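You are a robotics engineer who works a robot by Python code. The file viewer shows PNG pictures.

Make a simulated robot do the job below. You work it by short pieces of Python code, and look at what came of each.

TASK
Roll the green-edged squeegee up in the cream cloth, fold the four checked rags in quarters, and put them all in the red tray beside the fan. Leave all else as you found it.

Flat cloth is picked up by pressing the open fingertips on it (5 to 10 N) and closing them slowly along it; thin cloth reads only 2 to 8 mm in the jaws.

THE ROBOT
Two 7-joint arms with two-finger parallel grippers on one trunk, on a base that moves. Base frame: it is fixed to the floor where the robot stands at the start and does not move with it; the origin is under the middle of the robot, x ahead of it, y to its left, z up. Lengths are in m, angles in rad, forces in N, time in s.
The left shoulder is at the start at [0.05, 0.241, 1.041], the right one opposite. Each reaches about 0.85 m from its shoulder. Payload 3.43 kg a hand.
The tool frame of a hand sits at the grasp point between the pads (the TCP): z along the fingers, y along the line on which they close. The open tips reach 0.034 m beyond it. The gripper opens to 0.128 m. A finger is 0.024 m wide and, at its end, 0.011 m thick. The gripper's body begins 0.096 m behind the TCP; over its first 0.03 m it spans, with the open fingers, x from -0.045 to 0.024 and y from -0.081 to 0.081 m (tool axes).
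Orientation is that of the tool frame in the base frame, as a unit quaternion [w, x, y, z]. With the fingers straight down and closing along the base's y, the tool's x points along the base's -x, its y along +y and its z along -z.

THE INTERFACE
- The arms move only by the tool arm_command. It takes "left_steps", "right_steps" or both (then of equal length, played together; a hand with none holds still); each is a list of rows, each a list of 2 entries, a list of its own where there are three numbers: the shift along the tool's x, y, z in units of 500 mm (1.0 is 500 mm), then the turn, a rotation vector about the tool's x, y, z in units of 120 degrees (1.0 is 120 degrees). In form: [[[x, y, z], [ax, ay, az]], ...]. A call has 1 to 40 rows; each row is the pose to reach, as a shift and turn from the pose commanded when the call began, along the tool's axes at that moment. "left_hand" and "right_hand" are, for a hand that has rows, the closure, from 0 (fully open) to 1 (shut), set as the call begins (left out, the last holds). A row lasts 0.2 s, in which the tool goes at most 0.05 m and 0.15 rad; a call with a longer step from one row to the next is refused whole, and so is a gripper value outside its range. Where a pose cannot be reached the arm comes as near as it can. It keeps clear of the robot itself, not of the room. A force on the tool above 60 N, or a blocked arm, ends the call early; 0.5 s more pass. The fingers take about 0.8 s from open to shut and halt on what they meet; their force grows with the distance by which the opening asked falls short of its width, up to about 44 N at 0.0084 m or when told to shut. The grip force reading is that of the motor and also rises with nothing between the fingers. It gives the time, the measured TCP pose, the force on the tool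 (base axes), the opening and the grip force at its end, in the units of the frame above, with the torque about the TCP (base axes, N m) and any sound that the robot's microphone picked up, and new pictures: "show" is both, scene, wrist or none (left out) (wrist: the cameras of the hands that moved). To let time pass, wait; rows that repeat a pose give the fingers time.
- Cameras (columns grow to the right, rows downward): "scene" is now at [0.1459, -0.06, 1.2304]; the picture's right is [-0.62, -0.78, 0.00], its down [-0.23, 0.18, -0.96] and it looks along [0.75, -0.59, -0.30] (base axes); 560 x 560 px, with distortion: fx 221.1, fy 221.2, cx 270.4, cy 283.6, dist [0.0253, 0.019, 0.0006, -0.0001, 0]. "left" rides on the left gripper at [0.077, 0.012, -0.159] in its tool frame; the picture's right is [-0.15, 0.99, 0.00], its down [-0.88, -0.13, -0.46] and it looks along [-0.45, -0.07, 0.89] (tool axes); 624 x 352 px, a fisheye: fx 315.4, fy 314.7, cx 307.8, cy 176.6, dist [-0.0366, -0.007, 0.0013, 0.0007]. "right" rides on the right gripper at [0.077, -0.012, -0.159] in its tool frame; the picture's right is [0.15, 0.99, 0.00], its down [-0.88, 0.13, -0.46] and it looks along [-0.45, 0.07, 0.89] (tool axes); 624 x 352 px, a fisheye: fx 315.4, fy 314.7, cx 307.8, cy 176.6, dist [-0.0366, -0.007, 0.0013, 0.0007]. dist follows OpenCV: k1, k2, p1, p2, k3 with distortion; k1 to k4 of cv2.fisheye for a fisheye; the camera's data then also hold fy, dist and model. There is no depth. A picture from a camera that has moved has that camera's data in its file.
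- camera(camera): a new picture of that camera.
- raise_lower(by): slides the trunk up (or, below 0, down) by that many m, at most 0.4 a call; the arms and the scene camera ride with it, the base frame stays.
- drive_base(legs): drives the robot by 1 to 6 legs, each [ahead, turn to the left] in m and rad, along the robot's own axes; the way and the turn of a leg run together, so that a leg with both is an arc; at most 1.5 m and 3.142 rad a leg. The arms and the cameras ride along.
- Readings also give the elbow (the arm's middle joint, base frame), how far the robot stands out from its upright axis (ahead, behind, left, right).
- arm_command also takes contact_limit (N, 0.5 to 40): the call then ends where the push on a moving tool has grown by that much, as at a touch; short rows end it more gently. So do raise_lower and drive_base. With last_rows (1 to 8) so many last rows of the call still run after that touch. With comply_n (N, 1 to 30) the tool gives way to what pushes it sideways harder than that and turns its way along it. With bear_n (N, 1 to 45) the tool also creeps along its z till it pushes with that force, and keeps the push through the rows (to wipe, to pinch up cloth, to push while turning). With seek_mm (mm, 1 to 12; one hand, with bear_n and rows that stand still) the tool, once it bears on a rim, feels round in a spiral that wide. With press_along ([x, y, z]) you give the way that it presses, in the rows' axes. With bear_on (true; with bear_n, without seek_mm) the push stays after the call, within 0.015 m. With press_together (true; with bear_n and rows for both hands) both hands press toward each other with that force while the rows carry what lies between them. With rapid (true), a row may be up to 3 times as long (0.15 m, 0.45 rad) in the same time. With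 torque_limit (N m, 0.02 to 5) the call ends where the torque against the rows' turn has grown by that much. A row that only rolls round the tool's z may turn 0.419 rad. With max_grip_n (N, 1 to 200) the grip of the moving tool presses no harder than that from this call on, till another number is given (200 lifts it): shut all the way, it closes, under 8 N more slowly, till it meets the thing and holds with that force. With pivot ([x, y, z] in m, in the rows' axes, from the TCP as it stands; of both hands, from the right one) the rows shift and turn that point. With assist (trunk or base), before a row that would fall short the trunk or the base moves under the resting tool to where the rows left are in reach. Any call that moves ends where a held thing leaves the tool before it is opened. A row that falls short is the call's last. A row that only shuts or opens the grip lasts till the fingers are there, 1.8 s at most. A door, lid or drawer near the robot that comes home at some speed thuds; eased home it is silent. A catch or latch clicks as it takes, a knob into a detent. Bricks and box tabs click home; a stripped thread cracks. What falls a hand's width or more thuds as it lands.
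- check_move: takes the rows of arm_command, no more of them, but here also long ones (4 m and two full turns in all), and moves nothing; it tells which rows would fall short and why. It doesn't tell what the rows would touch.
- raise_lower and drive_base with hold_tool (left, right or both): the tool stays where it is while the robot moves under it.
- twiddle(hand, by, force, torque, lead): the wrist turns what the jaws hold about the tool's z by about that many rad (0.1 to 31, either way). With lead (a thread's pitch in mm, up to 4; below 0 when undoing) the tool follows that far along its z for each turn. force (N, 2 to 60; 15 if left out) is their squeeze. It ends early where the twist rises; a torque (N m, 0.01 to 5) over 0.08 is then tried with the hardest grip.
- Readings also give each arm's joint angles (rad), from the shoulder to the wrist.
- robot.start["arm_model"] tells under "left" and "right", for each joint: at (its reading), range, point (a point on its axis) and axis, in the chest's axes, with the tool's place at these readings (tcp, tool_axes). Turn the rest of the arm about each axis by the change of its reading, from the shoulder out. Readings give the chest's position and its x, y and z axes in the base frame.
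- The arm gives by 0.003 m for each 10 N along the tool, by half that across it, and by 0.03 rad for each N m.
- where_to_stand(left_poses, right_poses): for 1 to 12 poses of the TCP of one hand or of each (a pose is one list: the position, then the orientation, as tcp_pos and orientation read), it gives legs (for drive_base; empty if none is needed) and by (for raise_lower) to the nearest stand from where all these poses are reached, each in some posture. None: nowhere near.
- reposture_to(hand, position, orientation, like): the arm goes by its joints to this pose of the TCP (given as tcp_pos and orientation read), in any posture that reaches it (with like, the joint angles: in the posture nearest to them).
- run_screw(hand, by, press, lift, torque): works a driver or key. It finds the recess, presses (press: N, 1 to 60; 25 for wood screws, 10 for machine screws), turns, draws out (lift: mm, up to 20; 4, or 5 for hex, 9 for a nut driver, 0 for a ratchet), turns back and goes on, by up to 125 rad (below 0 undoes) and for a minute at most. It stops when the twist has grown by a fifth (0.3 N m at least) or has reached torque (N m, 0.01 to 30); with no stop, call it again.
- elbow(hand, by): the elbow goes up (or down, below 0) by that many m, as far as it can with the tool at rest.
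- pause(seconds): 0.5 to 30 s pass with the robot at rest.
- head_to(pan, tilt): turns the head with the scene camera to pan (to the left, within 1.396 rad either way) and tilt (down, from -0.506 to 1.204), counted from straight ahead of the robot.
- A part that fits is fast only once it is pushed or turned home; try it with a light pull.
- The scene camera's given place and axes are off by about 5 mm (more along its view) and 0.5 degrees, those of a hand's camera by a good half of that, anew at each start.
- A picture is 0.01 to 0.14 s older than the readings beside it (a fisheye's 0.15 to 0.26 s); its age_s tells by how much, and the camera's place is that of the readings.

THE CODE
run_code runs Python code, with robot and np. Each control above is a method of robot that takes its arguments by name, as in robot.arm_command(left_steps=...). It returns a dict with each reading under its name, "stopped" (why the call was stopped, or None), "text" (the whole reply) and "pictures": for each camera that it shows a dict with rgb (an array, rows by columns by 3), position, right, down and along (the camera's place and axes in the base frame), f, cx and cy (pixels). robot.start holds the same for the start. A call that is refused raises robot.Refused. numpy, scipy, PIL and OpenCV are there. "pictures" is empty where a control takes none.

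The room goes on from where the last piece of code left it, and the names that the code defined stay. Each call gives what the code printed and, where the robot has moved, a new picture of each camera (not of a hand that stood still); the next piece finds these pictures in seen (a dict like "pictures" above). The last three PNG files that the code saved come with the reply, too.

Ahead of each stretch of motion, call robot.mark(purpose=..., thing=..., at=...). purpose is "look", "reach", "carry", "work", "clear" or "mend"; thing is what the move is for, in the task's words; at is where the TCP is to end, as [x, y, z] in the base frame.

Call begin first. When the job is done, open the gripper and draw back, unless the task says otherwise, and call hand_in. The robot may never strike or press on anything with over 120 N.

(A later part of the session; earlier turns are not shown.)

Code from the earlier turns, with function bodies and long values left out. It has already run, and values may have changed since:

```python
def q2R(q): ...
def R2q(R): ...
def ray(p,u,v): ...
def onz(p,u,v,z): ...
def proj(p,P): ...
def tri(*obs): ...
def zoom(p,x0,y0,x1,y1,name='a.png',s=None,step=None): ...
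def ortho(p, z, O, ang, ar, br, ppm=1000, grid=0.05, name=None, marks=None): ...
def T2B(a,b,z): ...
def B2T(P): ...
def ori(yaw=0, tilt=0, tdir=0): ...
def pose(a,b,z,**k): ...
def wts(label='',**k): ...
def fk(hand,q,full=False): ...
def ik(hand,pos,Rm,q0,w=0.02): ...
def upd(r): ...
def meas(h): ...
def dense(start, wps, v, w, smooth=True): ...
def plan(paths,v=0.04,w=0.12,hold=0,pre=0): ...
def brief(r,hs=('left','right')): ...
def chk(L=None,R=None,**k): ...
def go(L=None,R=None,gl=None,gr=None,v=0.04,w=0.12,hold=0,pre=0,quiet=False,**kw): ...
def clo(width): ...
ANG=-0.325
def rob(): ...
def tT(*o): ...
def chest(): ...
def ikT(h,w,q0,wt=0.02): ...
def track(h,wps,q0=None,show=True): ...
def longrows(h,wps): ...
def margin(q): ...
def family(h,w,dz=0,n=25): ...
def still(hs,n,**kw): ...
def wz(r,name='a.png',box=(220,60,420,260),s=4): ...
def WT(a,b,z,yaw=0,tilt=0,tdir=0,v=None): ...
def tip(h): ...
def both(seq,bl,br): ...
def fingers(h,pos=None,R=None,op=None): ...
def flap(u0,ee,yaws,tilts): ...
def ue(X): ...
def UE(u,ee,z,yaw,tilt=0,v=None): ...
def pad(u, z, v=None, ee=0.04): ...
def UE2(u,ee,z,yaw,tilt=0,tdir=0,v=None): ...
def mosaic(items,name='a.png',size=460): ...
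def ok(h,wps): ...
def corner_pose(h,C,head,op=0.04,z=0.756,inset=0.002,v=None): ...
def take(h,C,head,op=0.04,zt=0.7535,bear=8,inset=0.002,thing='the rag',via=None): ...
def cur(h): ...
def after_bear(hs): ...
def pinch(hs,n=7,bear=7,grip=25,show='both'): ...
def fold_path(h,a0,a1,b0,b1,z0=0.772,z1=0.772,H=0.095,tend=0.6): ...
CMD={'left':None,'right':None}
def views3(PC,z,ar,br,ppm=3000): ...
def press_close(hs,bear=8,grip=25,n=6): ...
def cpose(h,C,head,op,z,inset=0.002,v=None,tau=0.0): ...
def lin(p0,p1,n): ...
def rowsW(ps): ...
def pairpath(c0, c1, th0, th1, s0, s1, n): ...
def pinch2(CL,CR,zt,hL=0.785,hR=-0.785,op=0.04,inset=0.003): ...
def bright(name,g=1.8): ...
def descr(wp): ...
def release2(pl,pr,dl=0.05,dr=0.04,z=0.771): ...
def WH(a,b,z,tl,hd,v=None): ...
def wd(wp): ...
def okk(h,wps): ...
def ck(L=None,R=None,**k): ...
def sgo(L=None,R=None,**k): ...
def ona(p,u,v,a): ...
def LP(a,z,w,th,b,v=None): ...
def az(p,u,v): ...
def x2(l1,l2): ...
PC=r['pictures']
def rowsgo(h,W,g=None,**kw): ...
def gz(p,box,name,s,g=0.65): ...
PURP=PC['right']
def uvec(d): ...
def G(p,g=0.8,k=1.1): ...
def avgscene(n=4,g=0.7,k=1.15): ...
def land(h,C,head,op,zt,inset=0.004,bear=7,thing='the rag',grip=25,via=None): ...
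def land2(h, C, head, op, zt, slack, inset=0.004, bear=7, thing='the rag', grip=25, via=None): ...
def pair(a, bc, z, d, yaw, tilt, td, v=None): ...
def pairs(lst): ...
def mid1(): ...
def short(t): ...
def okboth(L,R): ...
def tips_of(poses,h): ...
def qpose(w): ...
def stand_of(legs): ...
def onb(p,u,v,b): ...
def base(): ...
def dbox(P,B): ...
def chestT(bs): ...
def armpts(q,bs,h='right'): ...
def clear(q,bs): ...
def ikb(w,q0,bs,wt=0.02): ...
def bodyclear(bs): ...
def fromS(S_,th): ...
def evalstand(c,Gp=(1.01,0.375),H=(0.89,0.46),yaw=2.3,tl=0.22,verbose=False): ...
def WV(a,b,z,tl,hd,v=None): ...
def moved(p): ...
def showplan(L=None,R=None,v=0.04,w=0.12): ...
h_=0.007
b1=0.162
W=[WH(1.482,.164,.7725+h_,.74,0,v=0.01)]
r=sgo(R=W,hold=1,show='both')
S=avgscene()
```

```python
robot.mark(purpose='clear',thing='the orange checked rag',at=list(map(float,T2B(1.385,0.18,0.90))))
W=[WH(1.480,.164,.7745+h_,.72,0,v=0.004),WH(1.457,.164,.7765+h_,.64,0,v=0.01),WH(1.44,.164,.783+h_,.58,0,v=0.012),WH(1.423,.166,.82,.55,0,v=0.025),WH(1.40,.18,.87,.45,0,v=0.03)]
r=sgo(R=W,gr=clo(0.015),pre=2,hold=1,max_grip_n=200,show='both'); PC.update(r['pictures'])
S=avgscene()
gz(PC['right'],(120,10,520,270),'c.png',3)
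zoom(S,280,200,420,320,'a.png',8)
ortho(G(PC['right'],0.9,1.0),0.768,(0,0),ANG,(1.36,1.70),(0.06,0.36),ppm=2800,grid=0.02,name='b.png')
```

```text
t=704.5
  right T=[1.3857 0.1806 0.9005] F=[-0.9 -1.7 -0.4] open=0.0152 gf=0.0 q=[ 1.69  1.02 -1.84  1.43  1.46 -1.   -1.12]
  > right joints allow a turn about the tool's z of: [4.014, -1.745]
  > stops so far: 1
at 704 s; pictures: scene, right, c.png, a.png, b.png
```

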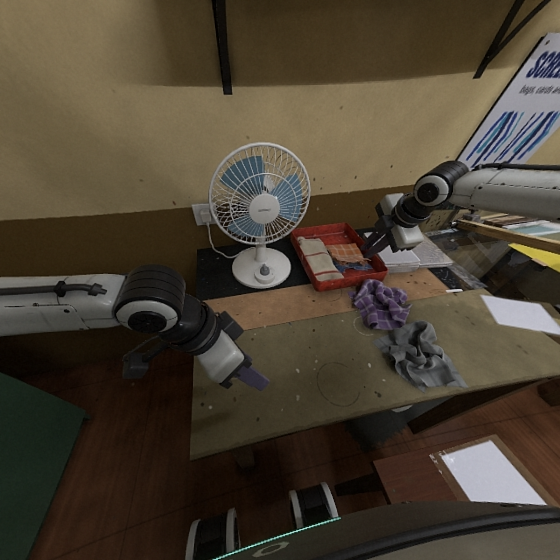

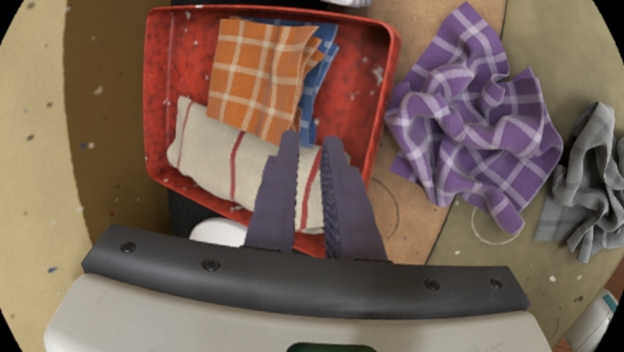

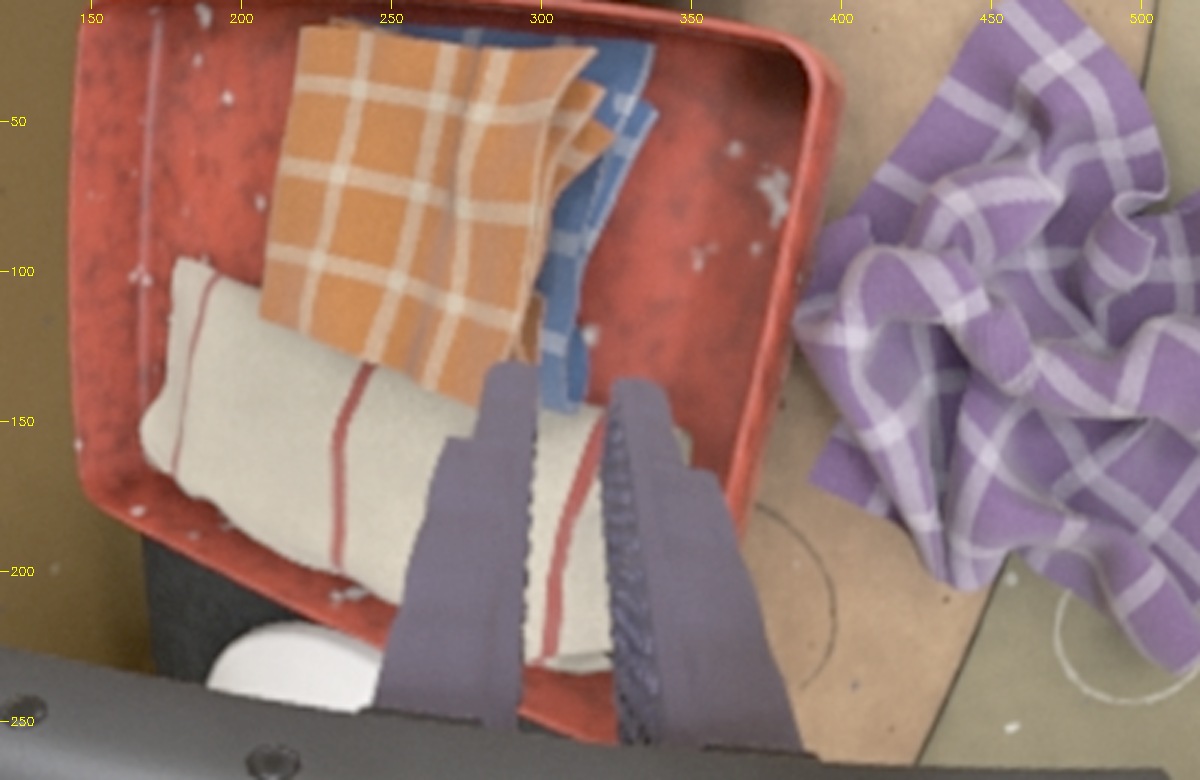

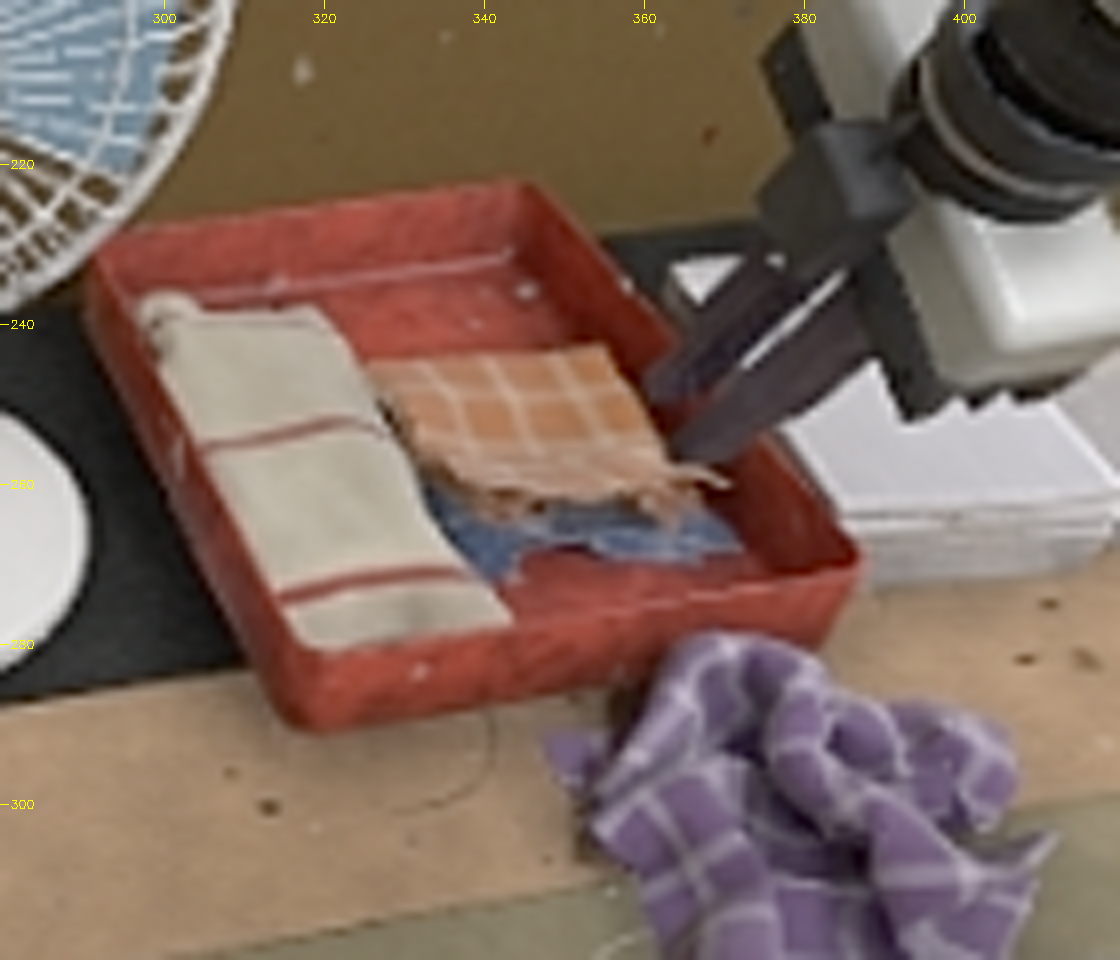

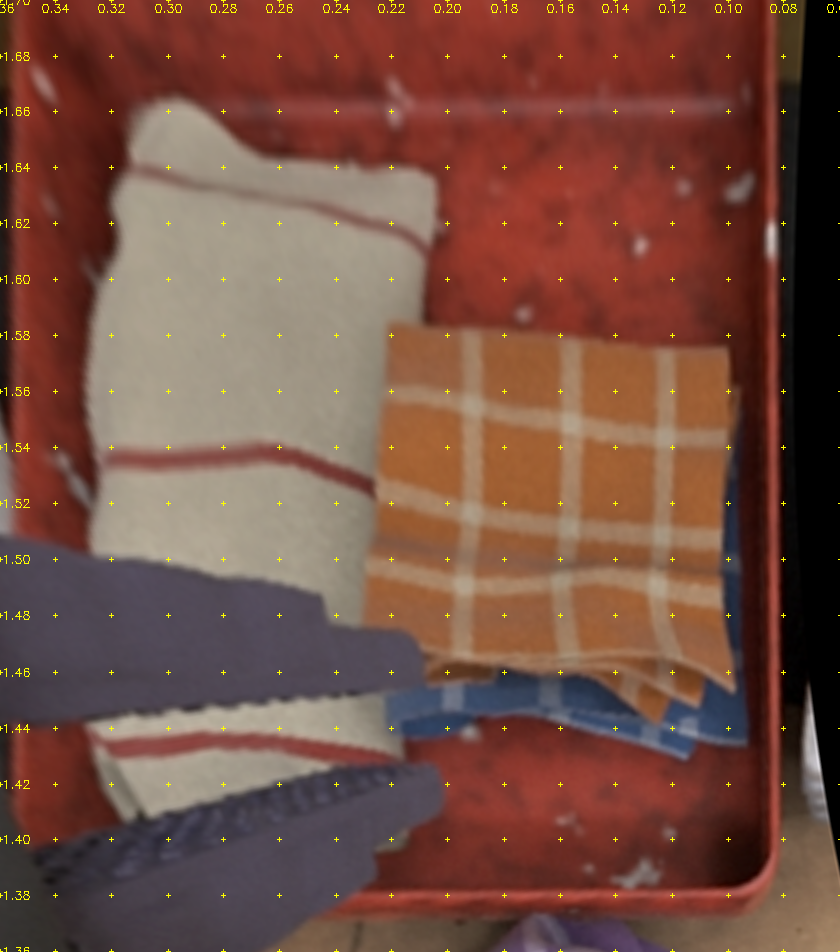

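```python
ims=[robot.camera(camera='right')['pictures']['right'] for _ in range(4)]
Rr=dict(ims[0]); Rr['rgb']=np.clip((np.mean([i['rgb'].astype(float) for i in ims],0)/255)**0.85*255*1.1,0,255).astype(np.uint8)
ortho(Rr,0.757,(0,0),ANG,(1.12,1.42),(-0.02,0.30),ppm=3400,grid=0.02,name='a.png')
ortho(G(PURP,0.85,1.1),0.757,(0,0),ANG,(1.12,1.42),(-0.02,0.30),ppm=3400,grid=0.02,name='b.png')
S=avgscene(6)
ortho(S,0.757,(0,0),ANG,(1.0,1.42),(-0.02,0.30),ppm=2600,grid=0.02,name='c.png')
PURP2=Rr
```

```text
at 704 s; pictures: a.png, b.png, c.png
```

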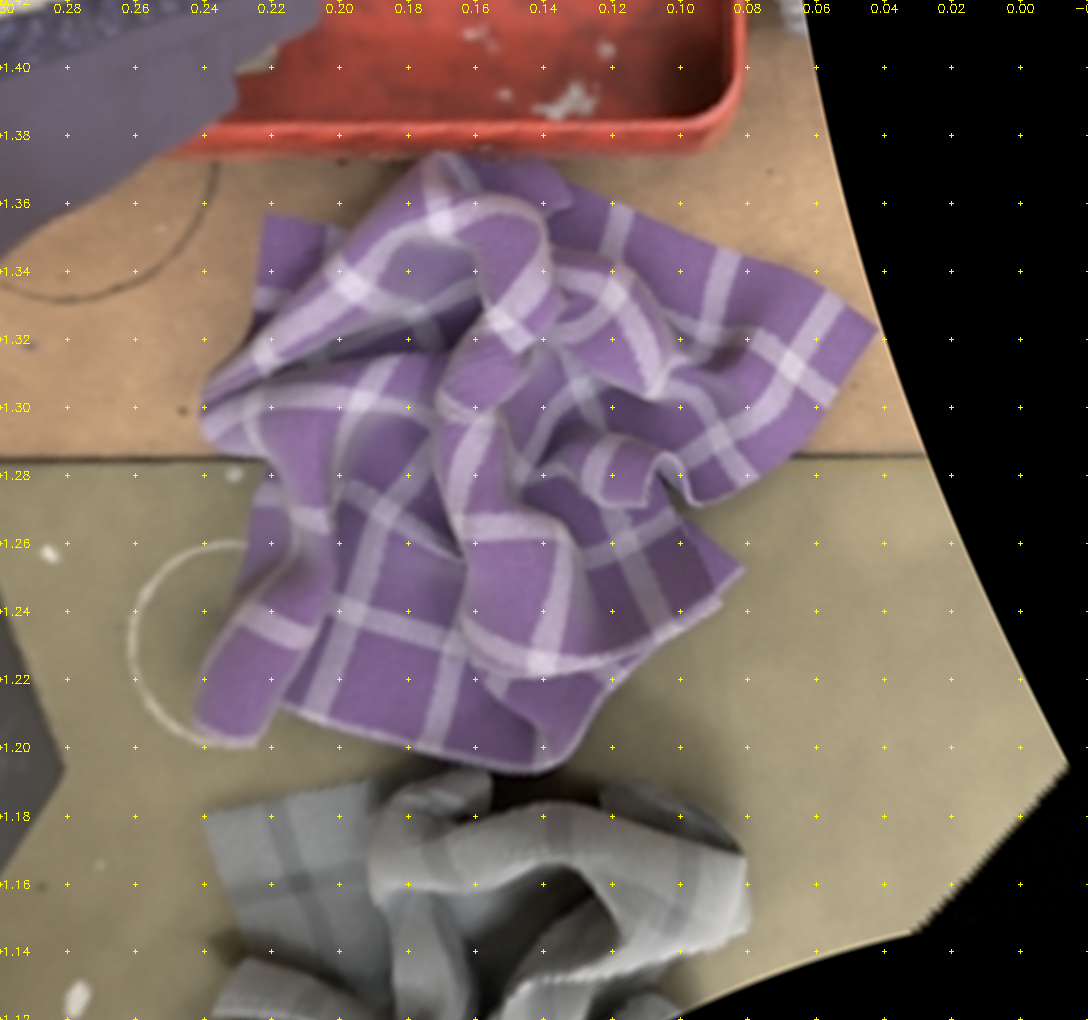

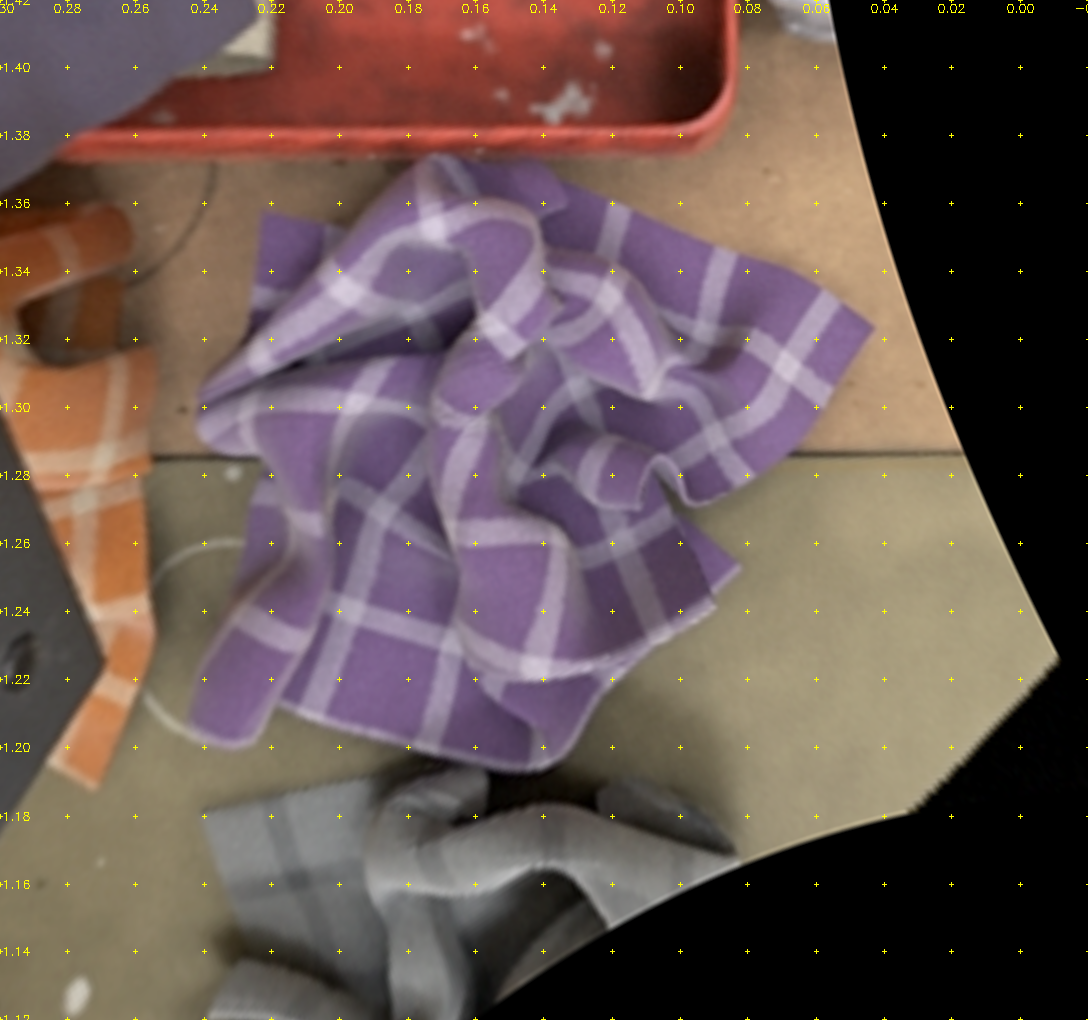

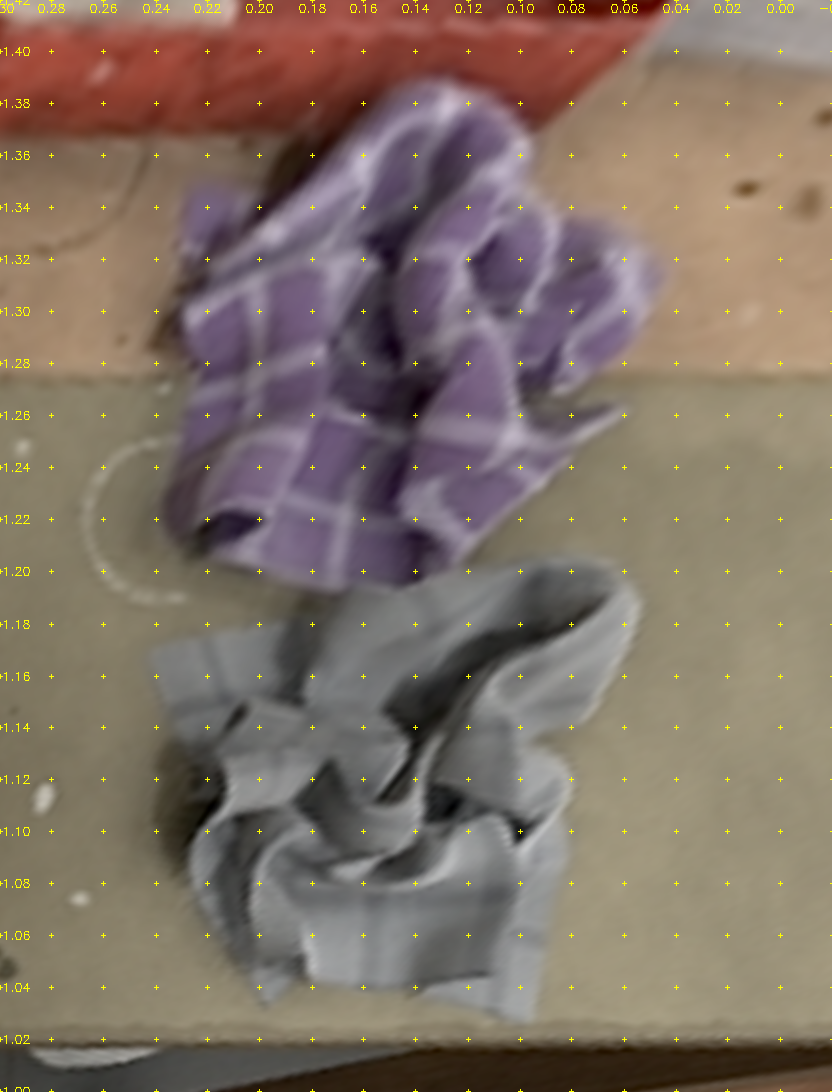

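```python
C=np.array([1.181,0.24]); head=np.radians(52)
Pc=C-uvec(head)*0.027
robot.mark(purpose='reach',thing='the grey checked rag',at=list(map(float,T2B(*Pc,0.87))))
W=[WT(1.29,0.195,0.875,1.9,0.2,0.0),WT(Pc[0]+0.005,Pc[1],0.845,head+np.pi/2,0,0,v=0.03)]
print(ck(R=W))
r=sgo(R=W,hold=1,show='both'); PC.update(r['pictures'])
def avgw(h,n=4,g=0.85,k=1.1):
    ims=[robot.camera(camera=h)['pictures'][h] for _ in range(n)]
    Q=dict(ims[0]); PC[h]=ims[0]; Q['rgb']=np.clip((np.mean([i['rgb'].astype(float) for i in ims],0)/255)**g*255*k,0,255).astype(np.uint8); return Q
Rr=avgw('right')
ortho(Rr,0.757,(0,0),ANG,(0.99,1.27),(0.02,0.32),ppm=3600,grid=0.02,name='a.png')
zoom(Rr,230,0,600,230,'b.png',4)
```

```text
every row is in reach
t=706.9
  right T=[1.1699 0.219  0.8791] F=[ 0.5  0.  -0.9] open=0.0152 gf=0.1 q=[ 1.76  1.3  -1.89  1.98  1.57 -1.43 -1.82]
  > right joints allow a turn about the tool's z of: [4.712, -1.047]
  > stops so far: 1
at 707 s; pictures: scene, right, a.png, b.png
```

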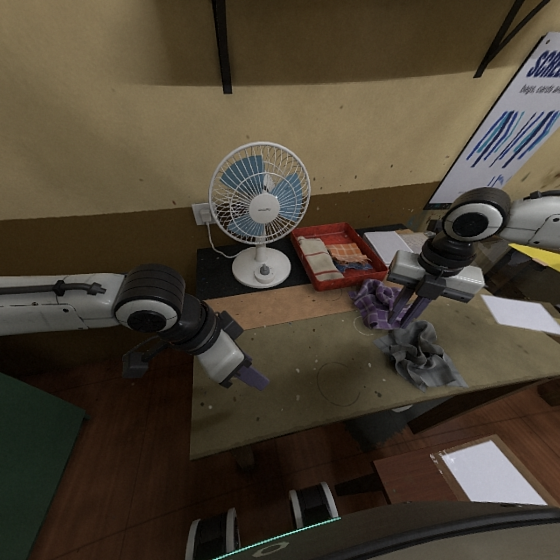

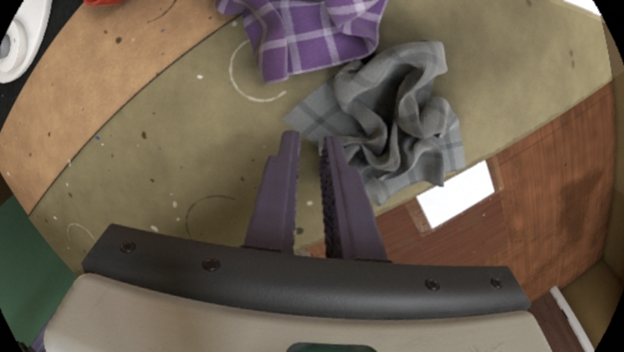

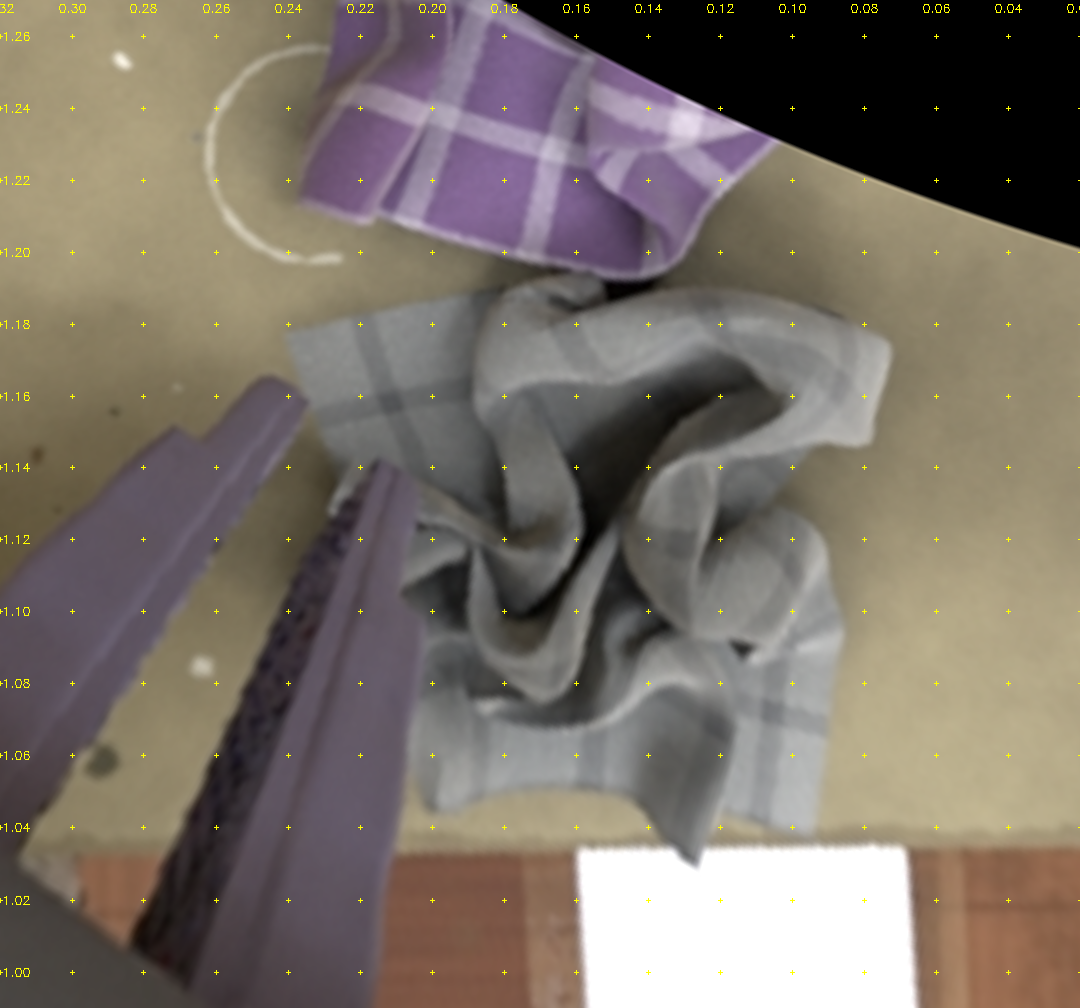

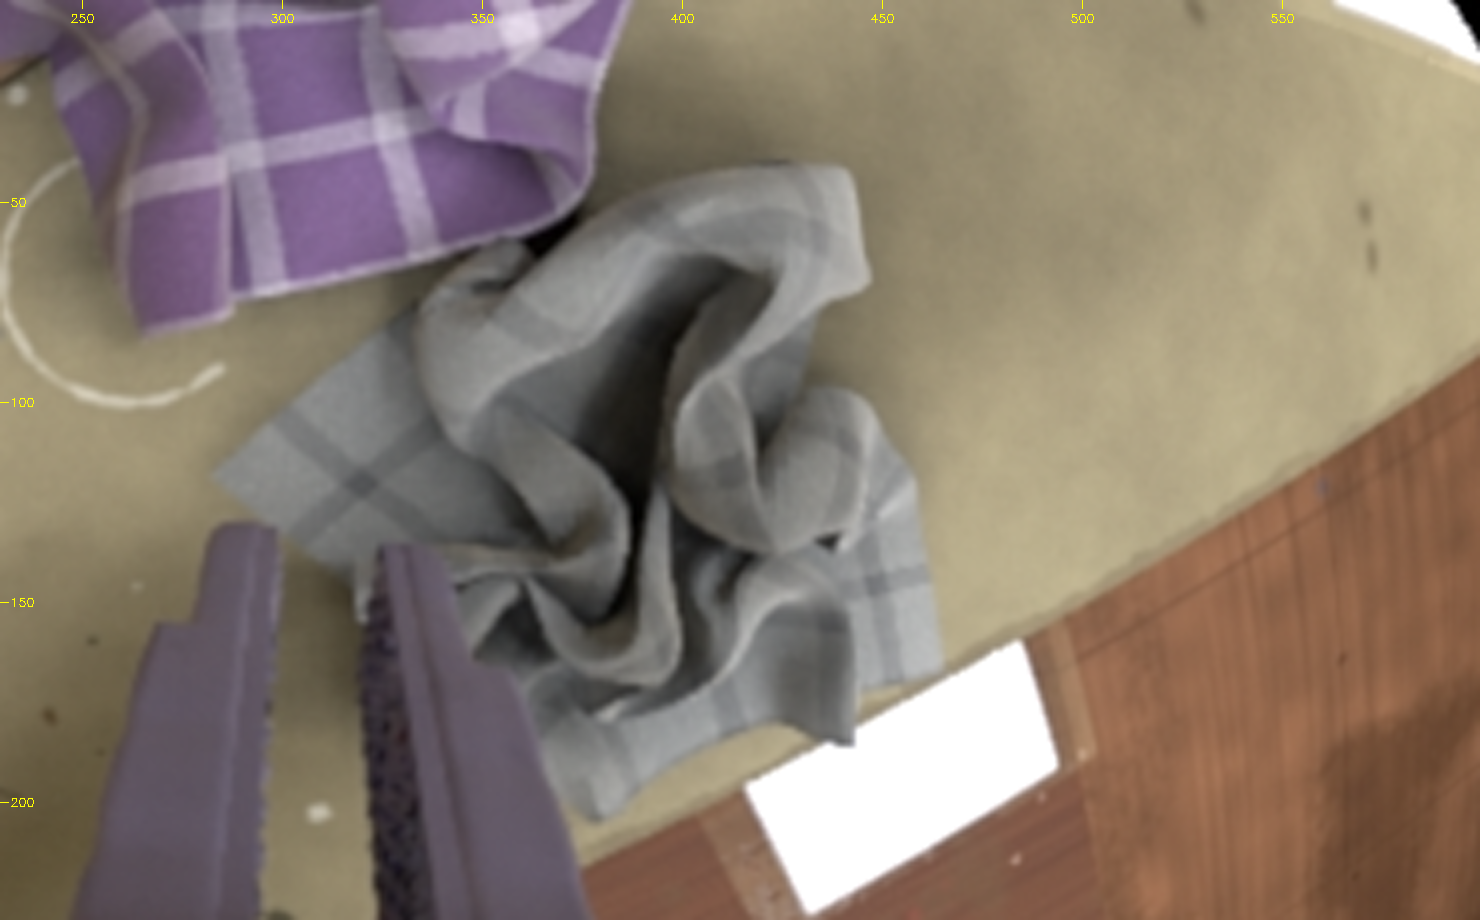

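```python
def pressdrag(h,P0,yaw,path,zt=0.7545,bear=7,v=0.03,thing='the rag',via=None,show='both',tilt=0,tdir=0):
    K='L' if h=='left' else 'R'; g='gl' if h=='left' else 'gr'
    robot.mark(purpose='reach',thing=thing,at=list(map(float,T2B(*P0,zt+0.034))))
    r=sgo(**{K:(via or [])+[WT(*P0,zt+0.025,yaw,tilt,tdir,v=0.025),WT(*P0,zt+0.002,yaw,tilt,tdir,v=0.012)],g:1.0},max_grip_n=10,quiet=True)
    print('landed',tip(h))
    robot.mark(purpose='work',thing=thing,at=list(map(float,T2B(*path[-1][:2],zt+0.034))))
    W=[WT(p[0],p[1],zt+0.002,p[2] if len(p)>2 else yaw,tilt,tdir) for p in path]
    r=sgo(**{K:W},v=v,pre=3,bear_n=bear,show=show); after_bear([h]); PC.update(r['pictures'])
    print('end',tip(h)); return r
yaw=head+np.pi/2
P0=np.array([1.1665,0.2255])
print(okk('right',[WT(*P0,0.757,yaw),WT(1.16,0.32,0.757,yaw),WT(1.18,0.45,0.757,yaw),WT(1.21,0.62,0.757,yaw)]), wd(WT(1.21,0.62,0.757,yaw)))
print(tip('left'))
```

```text
row 4 (row 4: the arm would meet the other arm; short by 0.026 m and 0.0 rad; the last pose is in reach with the trunk moved by -0.05 m; with assist the robot looks for a place from which the rows are in reach) 0.486
[1.1195 0.56   0.8419]
at 707 s; pictures: scene
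```

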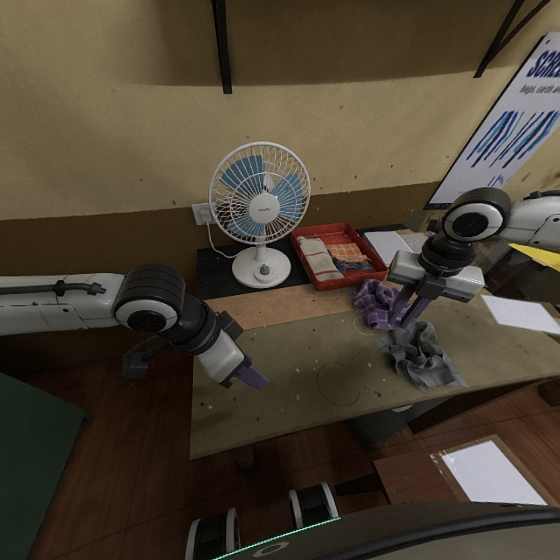

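```python
zt=0.7545; TH='the grey checked rag'
robot.mark(purpose='reach',thing=TH,at=list(map(float,T2B(*P0,zt+0.034))))
r=sgo(R=[WT(*P0,zt+0.025,yaw,v=0.025),WT(*P0,zt+0.003,yaw,v=0.012)],L=[WT(1.16,0.79,0.84,-0.85,0.35,-1.6)],gr=1.0,max_grip_n=10,quiet=True)
print(tip('right'),tip('left'))
robot.mark(purpose='work',thing=TH,at=list(map(float,T2B(1.21,0.62,zt+0.034))))
W=[WT(*p,zt+0.003,yaw) for p in [(1.16,0.32),(1.18,0.45),(1.21,0.61)]]
r=sgo(R=W,v=0.03,pre=3,bear_n=7,show='both'); after_bear(['right']); PC.update(r['pictures'])
print(tip('right'))
Rr=avgw('right'); S=avgscene()
ortho(Rr,0.757,(0,0),ANG,(1.02,1.36),(0.26,0.68),ppm=2800,grid=0.02,name='a.png')
ortho(S,0.757,(0,0),ANG,(1.02,1.36),(0.26,0.68),ppm=2800,grid=0.02,name='b.png')
```

```text
[1.1664 0.2252 0.7577] [1.1587 0.7906 0.843 ]
t=712.6
  right T=[1.21   0.61   0.7876] F=[-2.6 -2.9  7.4] open=0.0004 gf=0.5 q=[ 1.42  0.1  -1.77  1.45  1.45 -1.35 -1.12]
  > right joints allow a turn about the tool's z of: [4.189, -1.745]
  > stops so far: 1
[1.2099 0.6098 0.7536]
at 713 s; pictures: scene, right, left, a.png, b.png
```

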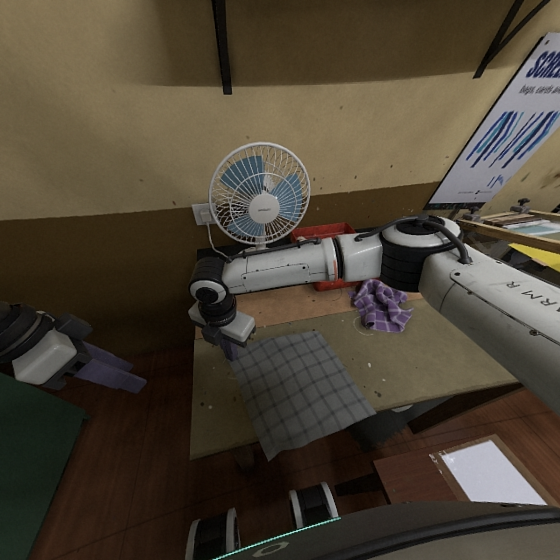

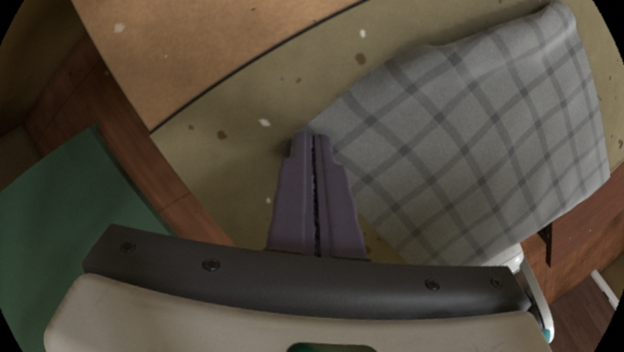

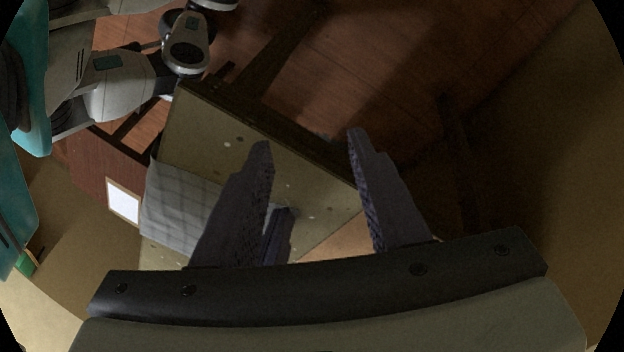

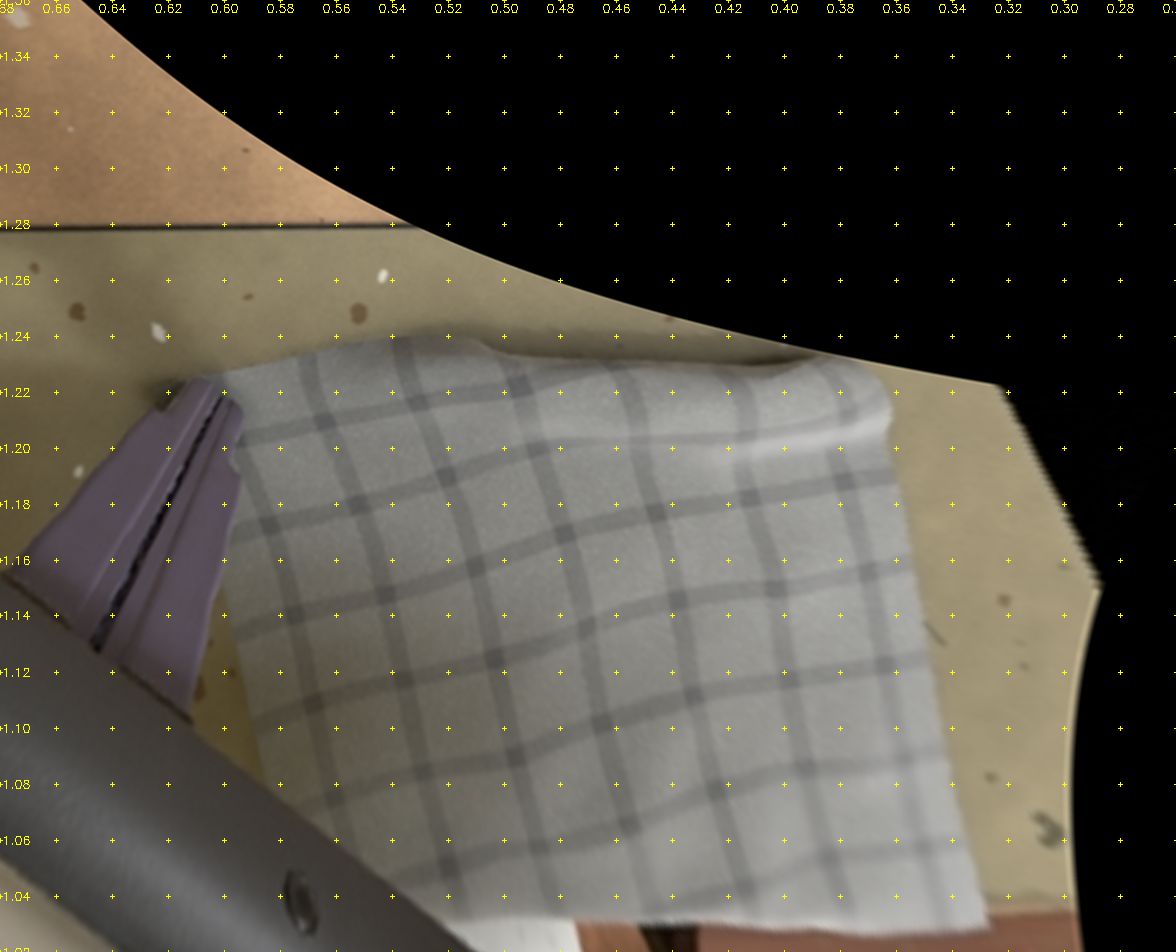

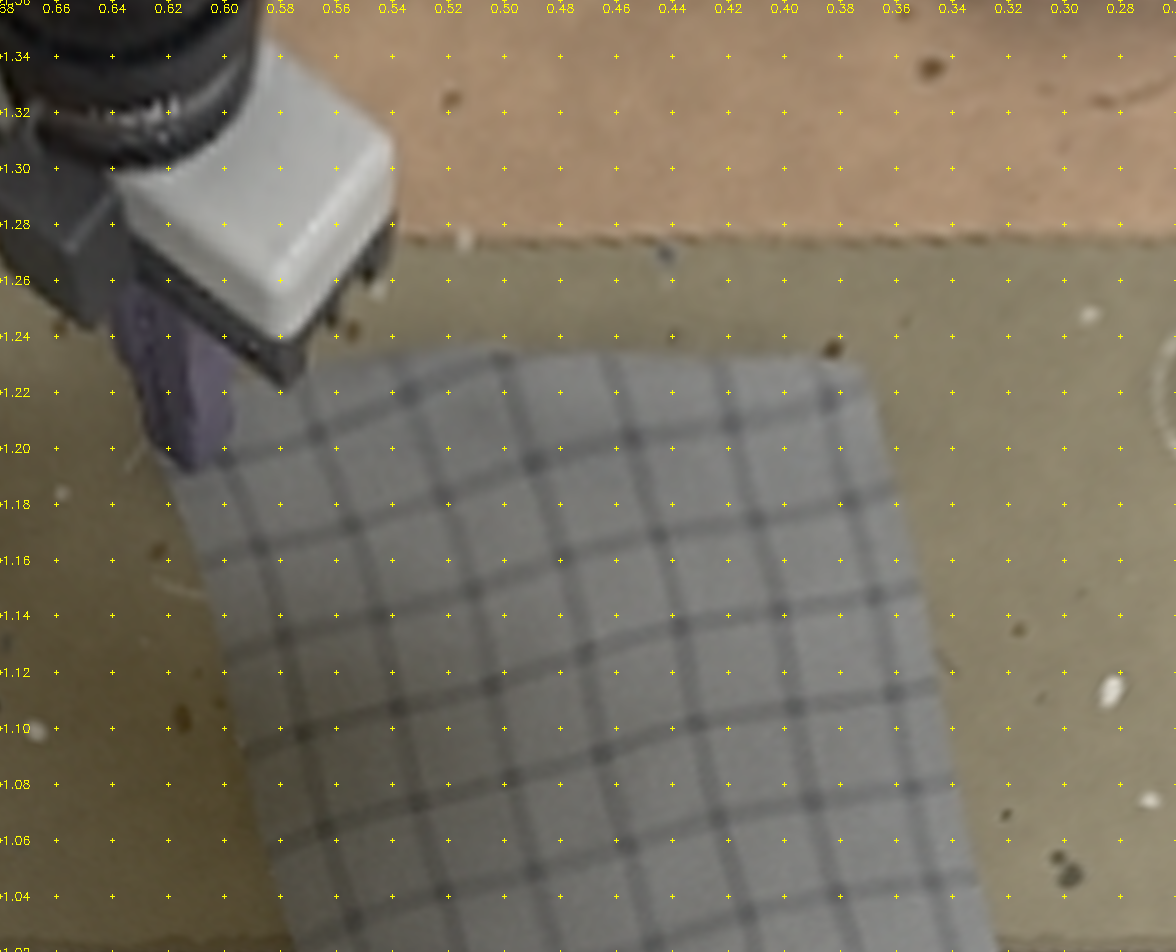

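```python
print(tip('right'),tip('left'),base())
S=avgscene(6); Rr=avgw('right')
ortho(S,0.756,(0,0),ANG,(0.92,1.40),(0.02,0.72),ppm=1800,grid=0.02,name='a.png')
zoom(Rr,380,0,624,200,'b.png',5)
zoom(S,220,310,400,480,'c.png',6)
```

```text
[1.2099 0.6098 0.7536] [1.1591 0.79   0.8433] [ 0.7771  0.588  -0.008   1.1448]
at 713 s; pictures: a.png, b.png, c.png
```

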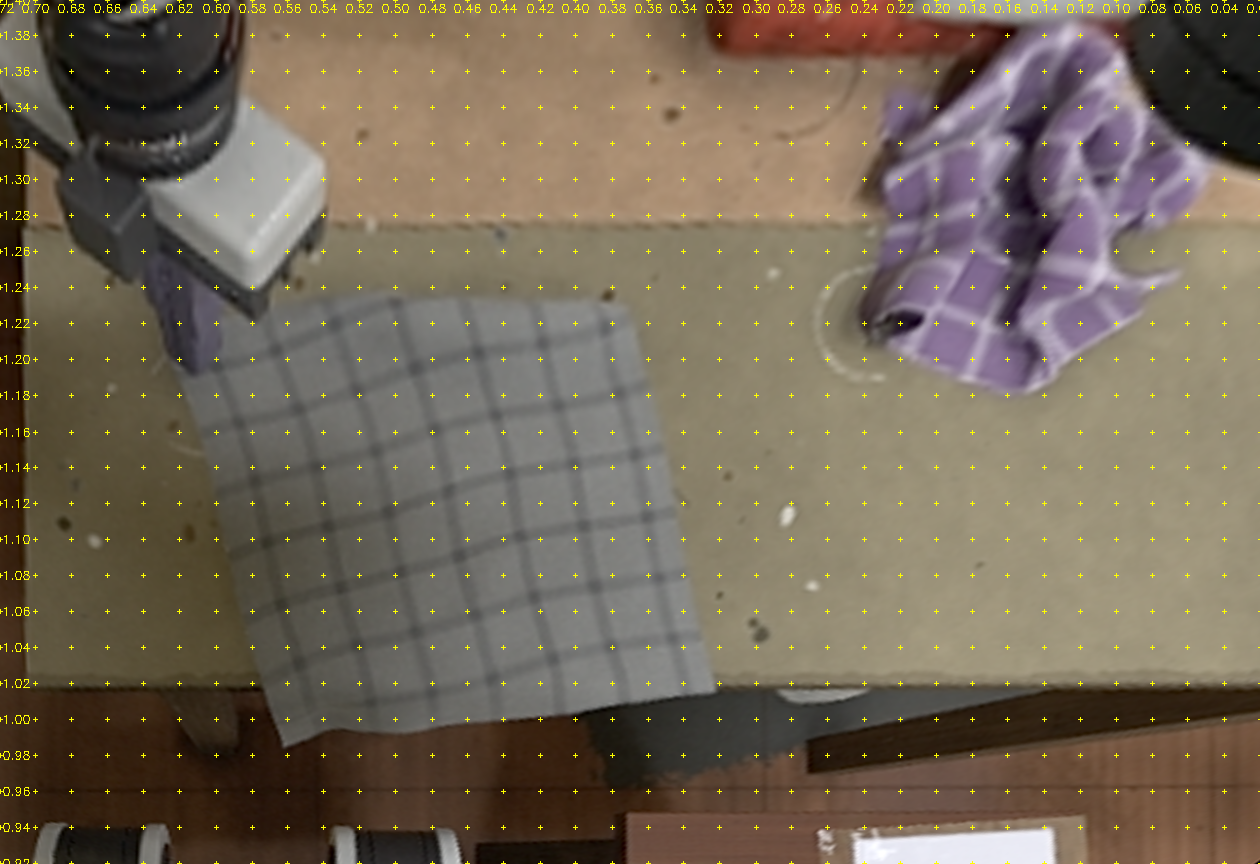

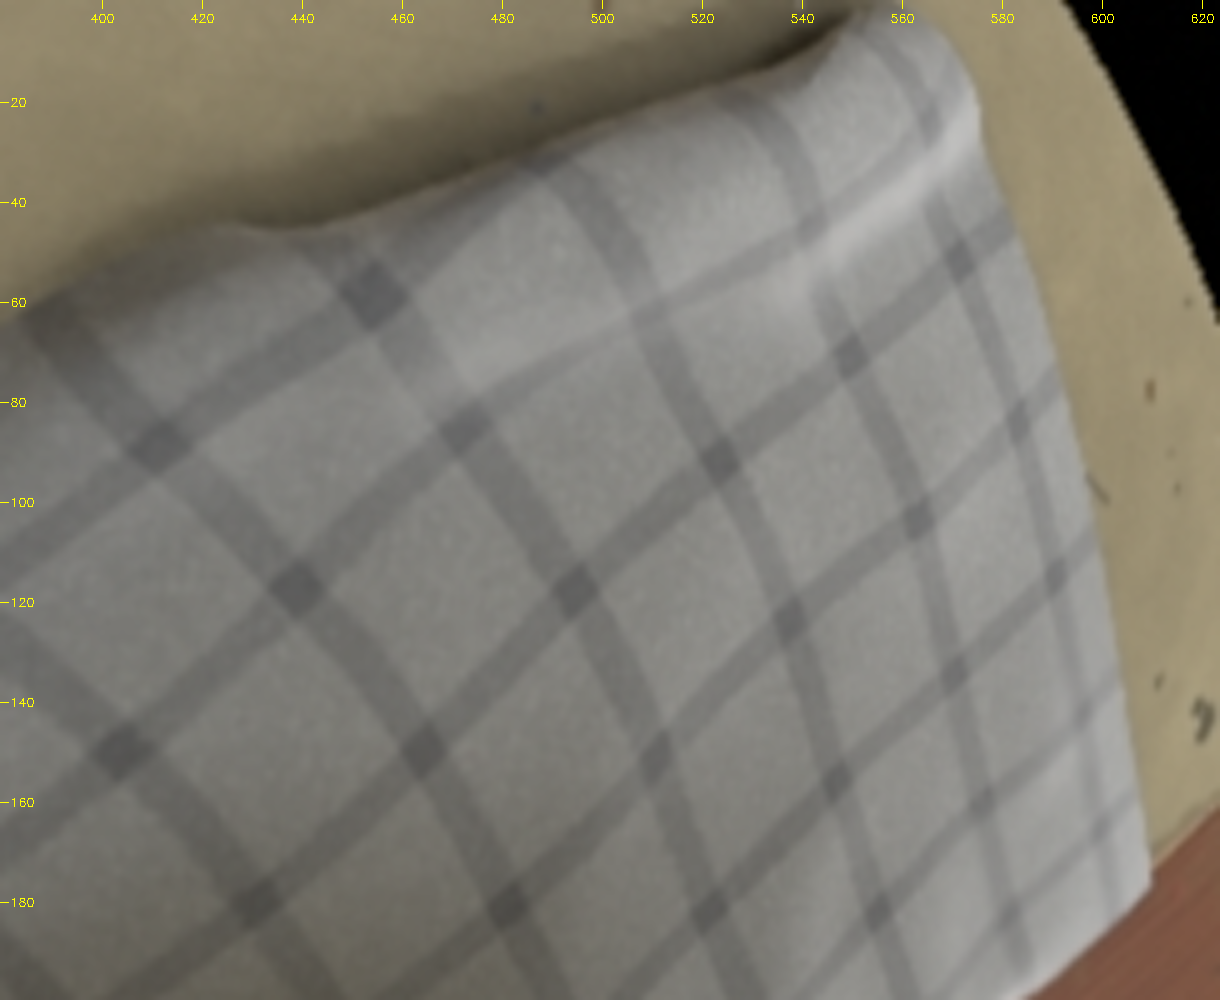

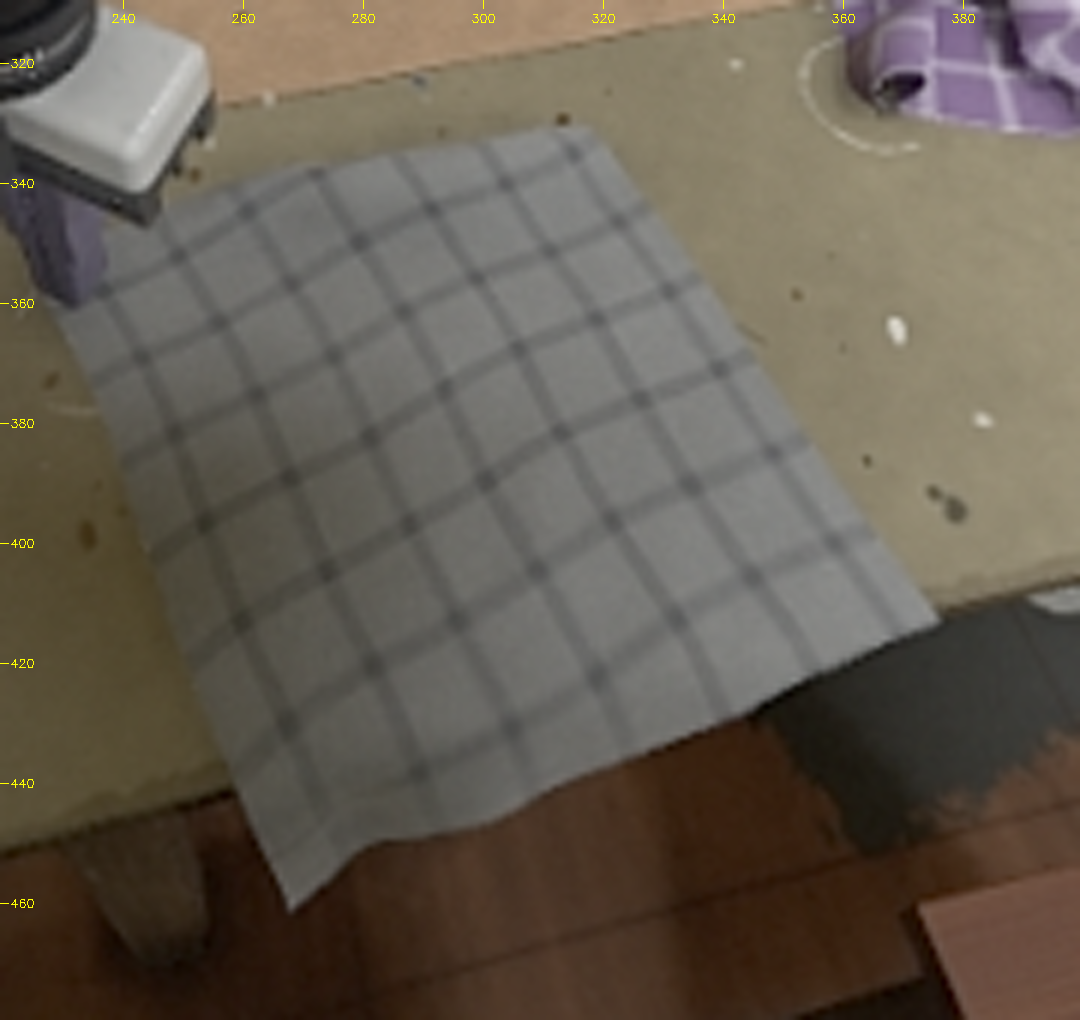

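```python
robot.mark(purpose='work',thing=TH,at=list(map(float,T2B(1.205,0.61,zt+0.034))))
p_=tip('right'); zc=B2T(CMD['right'][0])[2]-0.034
yaw2=yaw-0.24
W=[WT(1.205,0.612,zc,yaw2)]
r=sgo(R=W,v=0.02,w=0.05,bear_n=7,show='both'); after_bear(['right']); PC.update(r['pictures'])
print(tip('right'))
S=avgscene(4); Rr=avgw('right')
ortho(S,0.756,(0,0),ANG,(0.92,1.32),(0.26,0.72),ppm=2400,grid=0.02,name='a.png')
ortho(Rr,0.756,(0,0),ANG,(0.92,1.32),(0.26,0.72),ppm=2400,grid=0.02,name='b.png')
```

```text
t=714.3
  right T=[1.2058 0.6121 0.7876] F=[ 1.1 -1.3  8.9] open=0.0004 gf=0.1 q=[ 1.41  0.11 -1.76  1.48  1.42 -1.35 -0.85]
  > right joints allow a turn about the tool's z of: [4.363, -2.094]
  > stops so far: 1
[1.206  0.6121 0.7536]
at 715 s; pictures: scene, right, a.png, b.png
```

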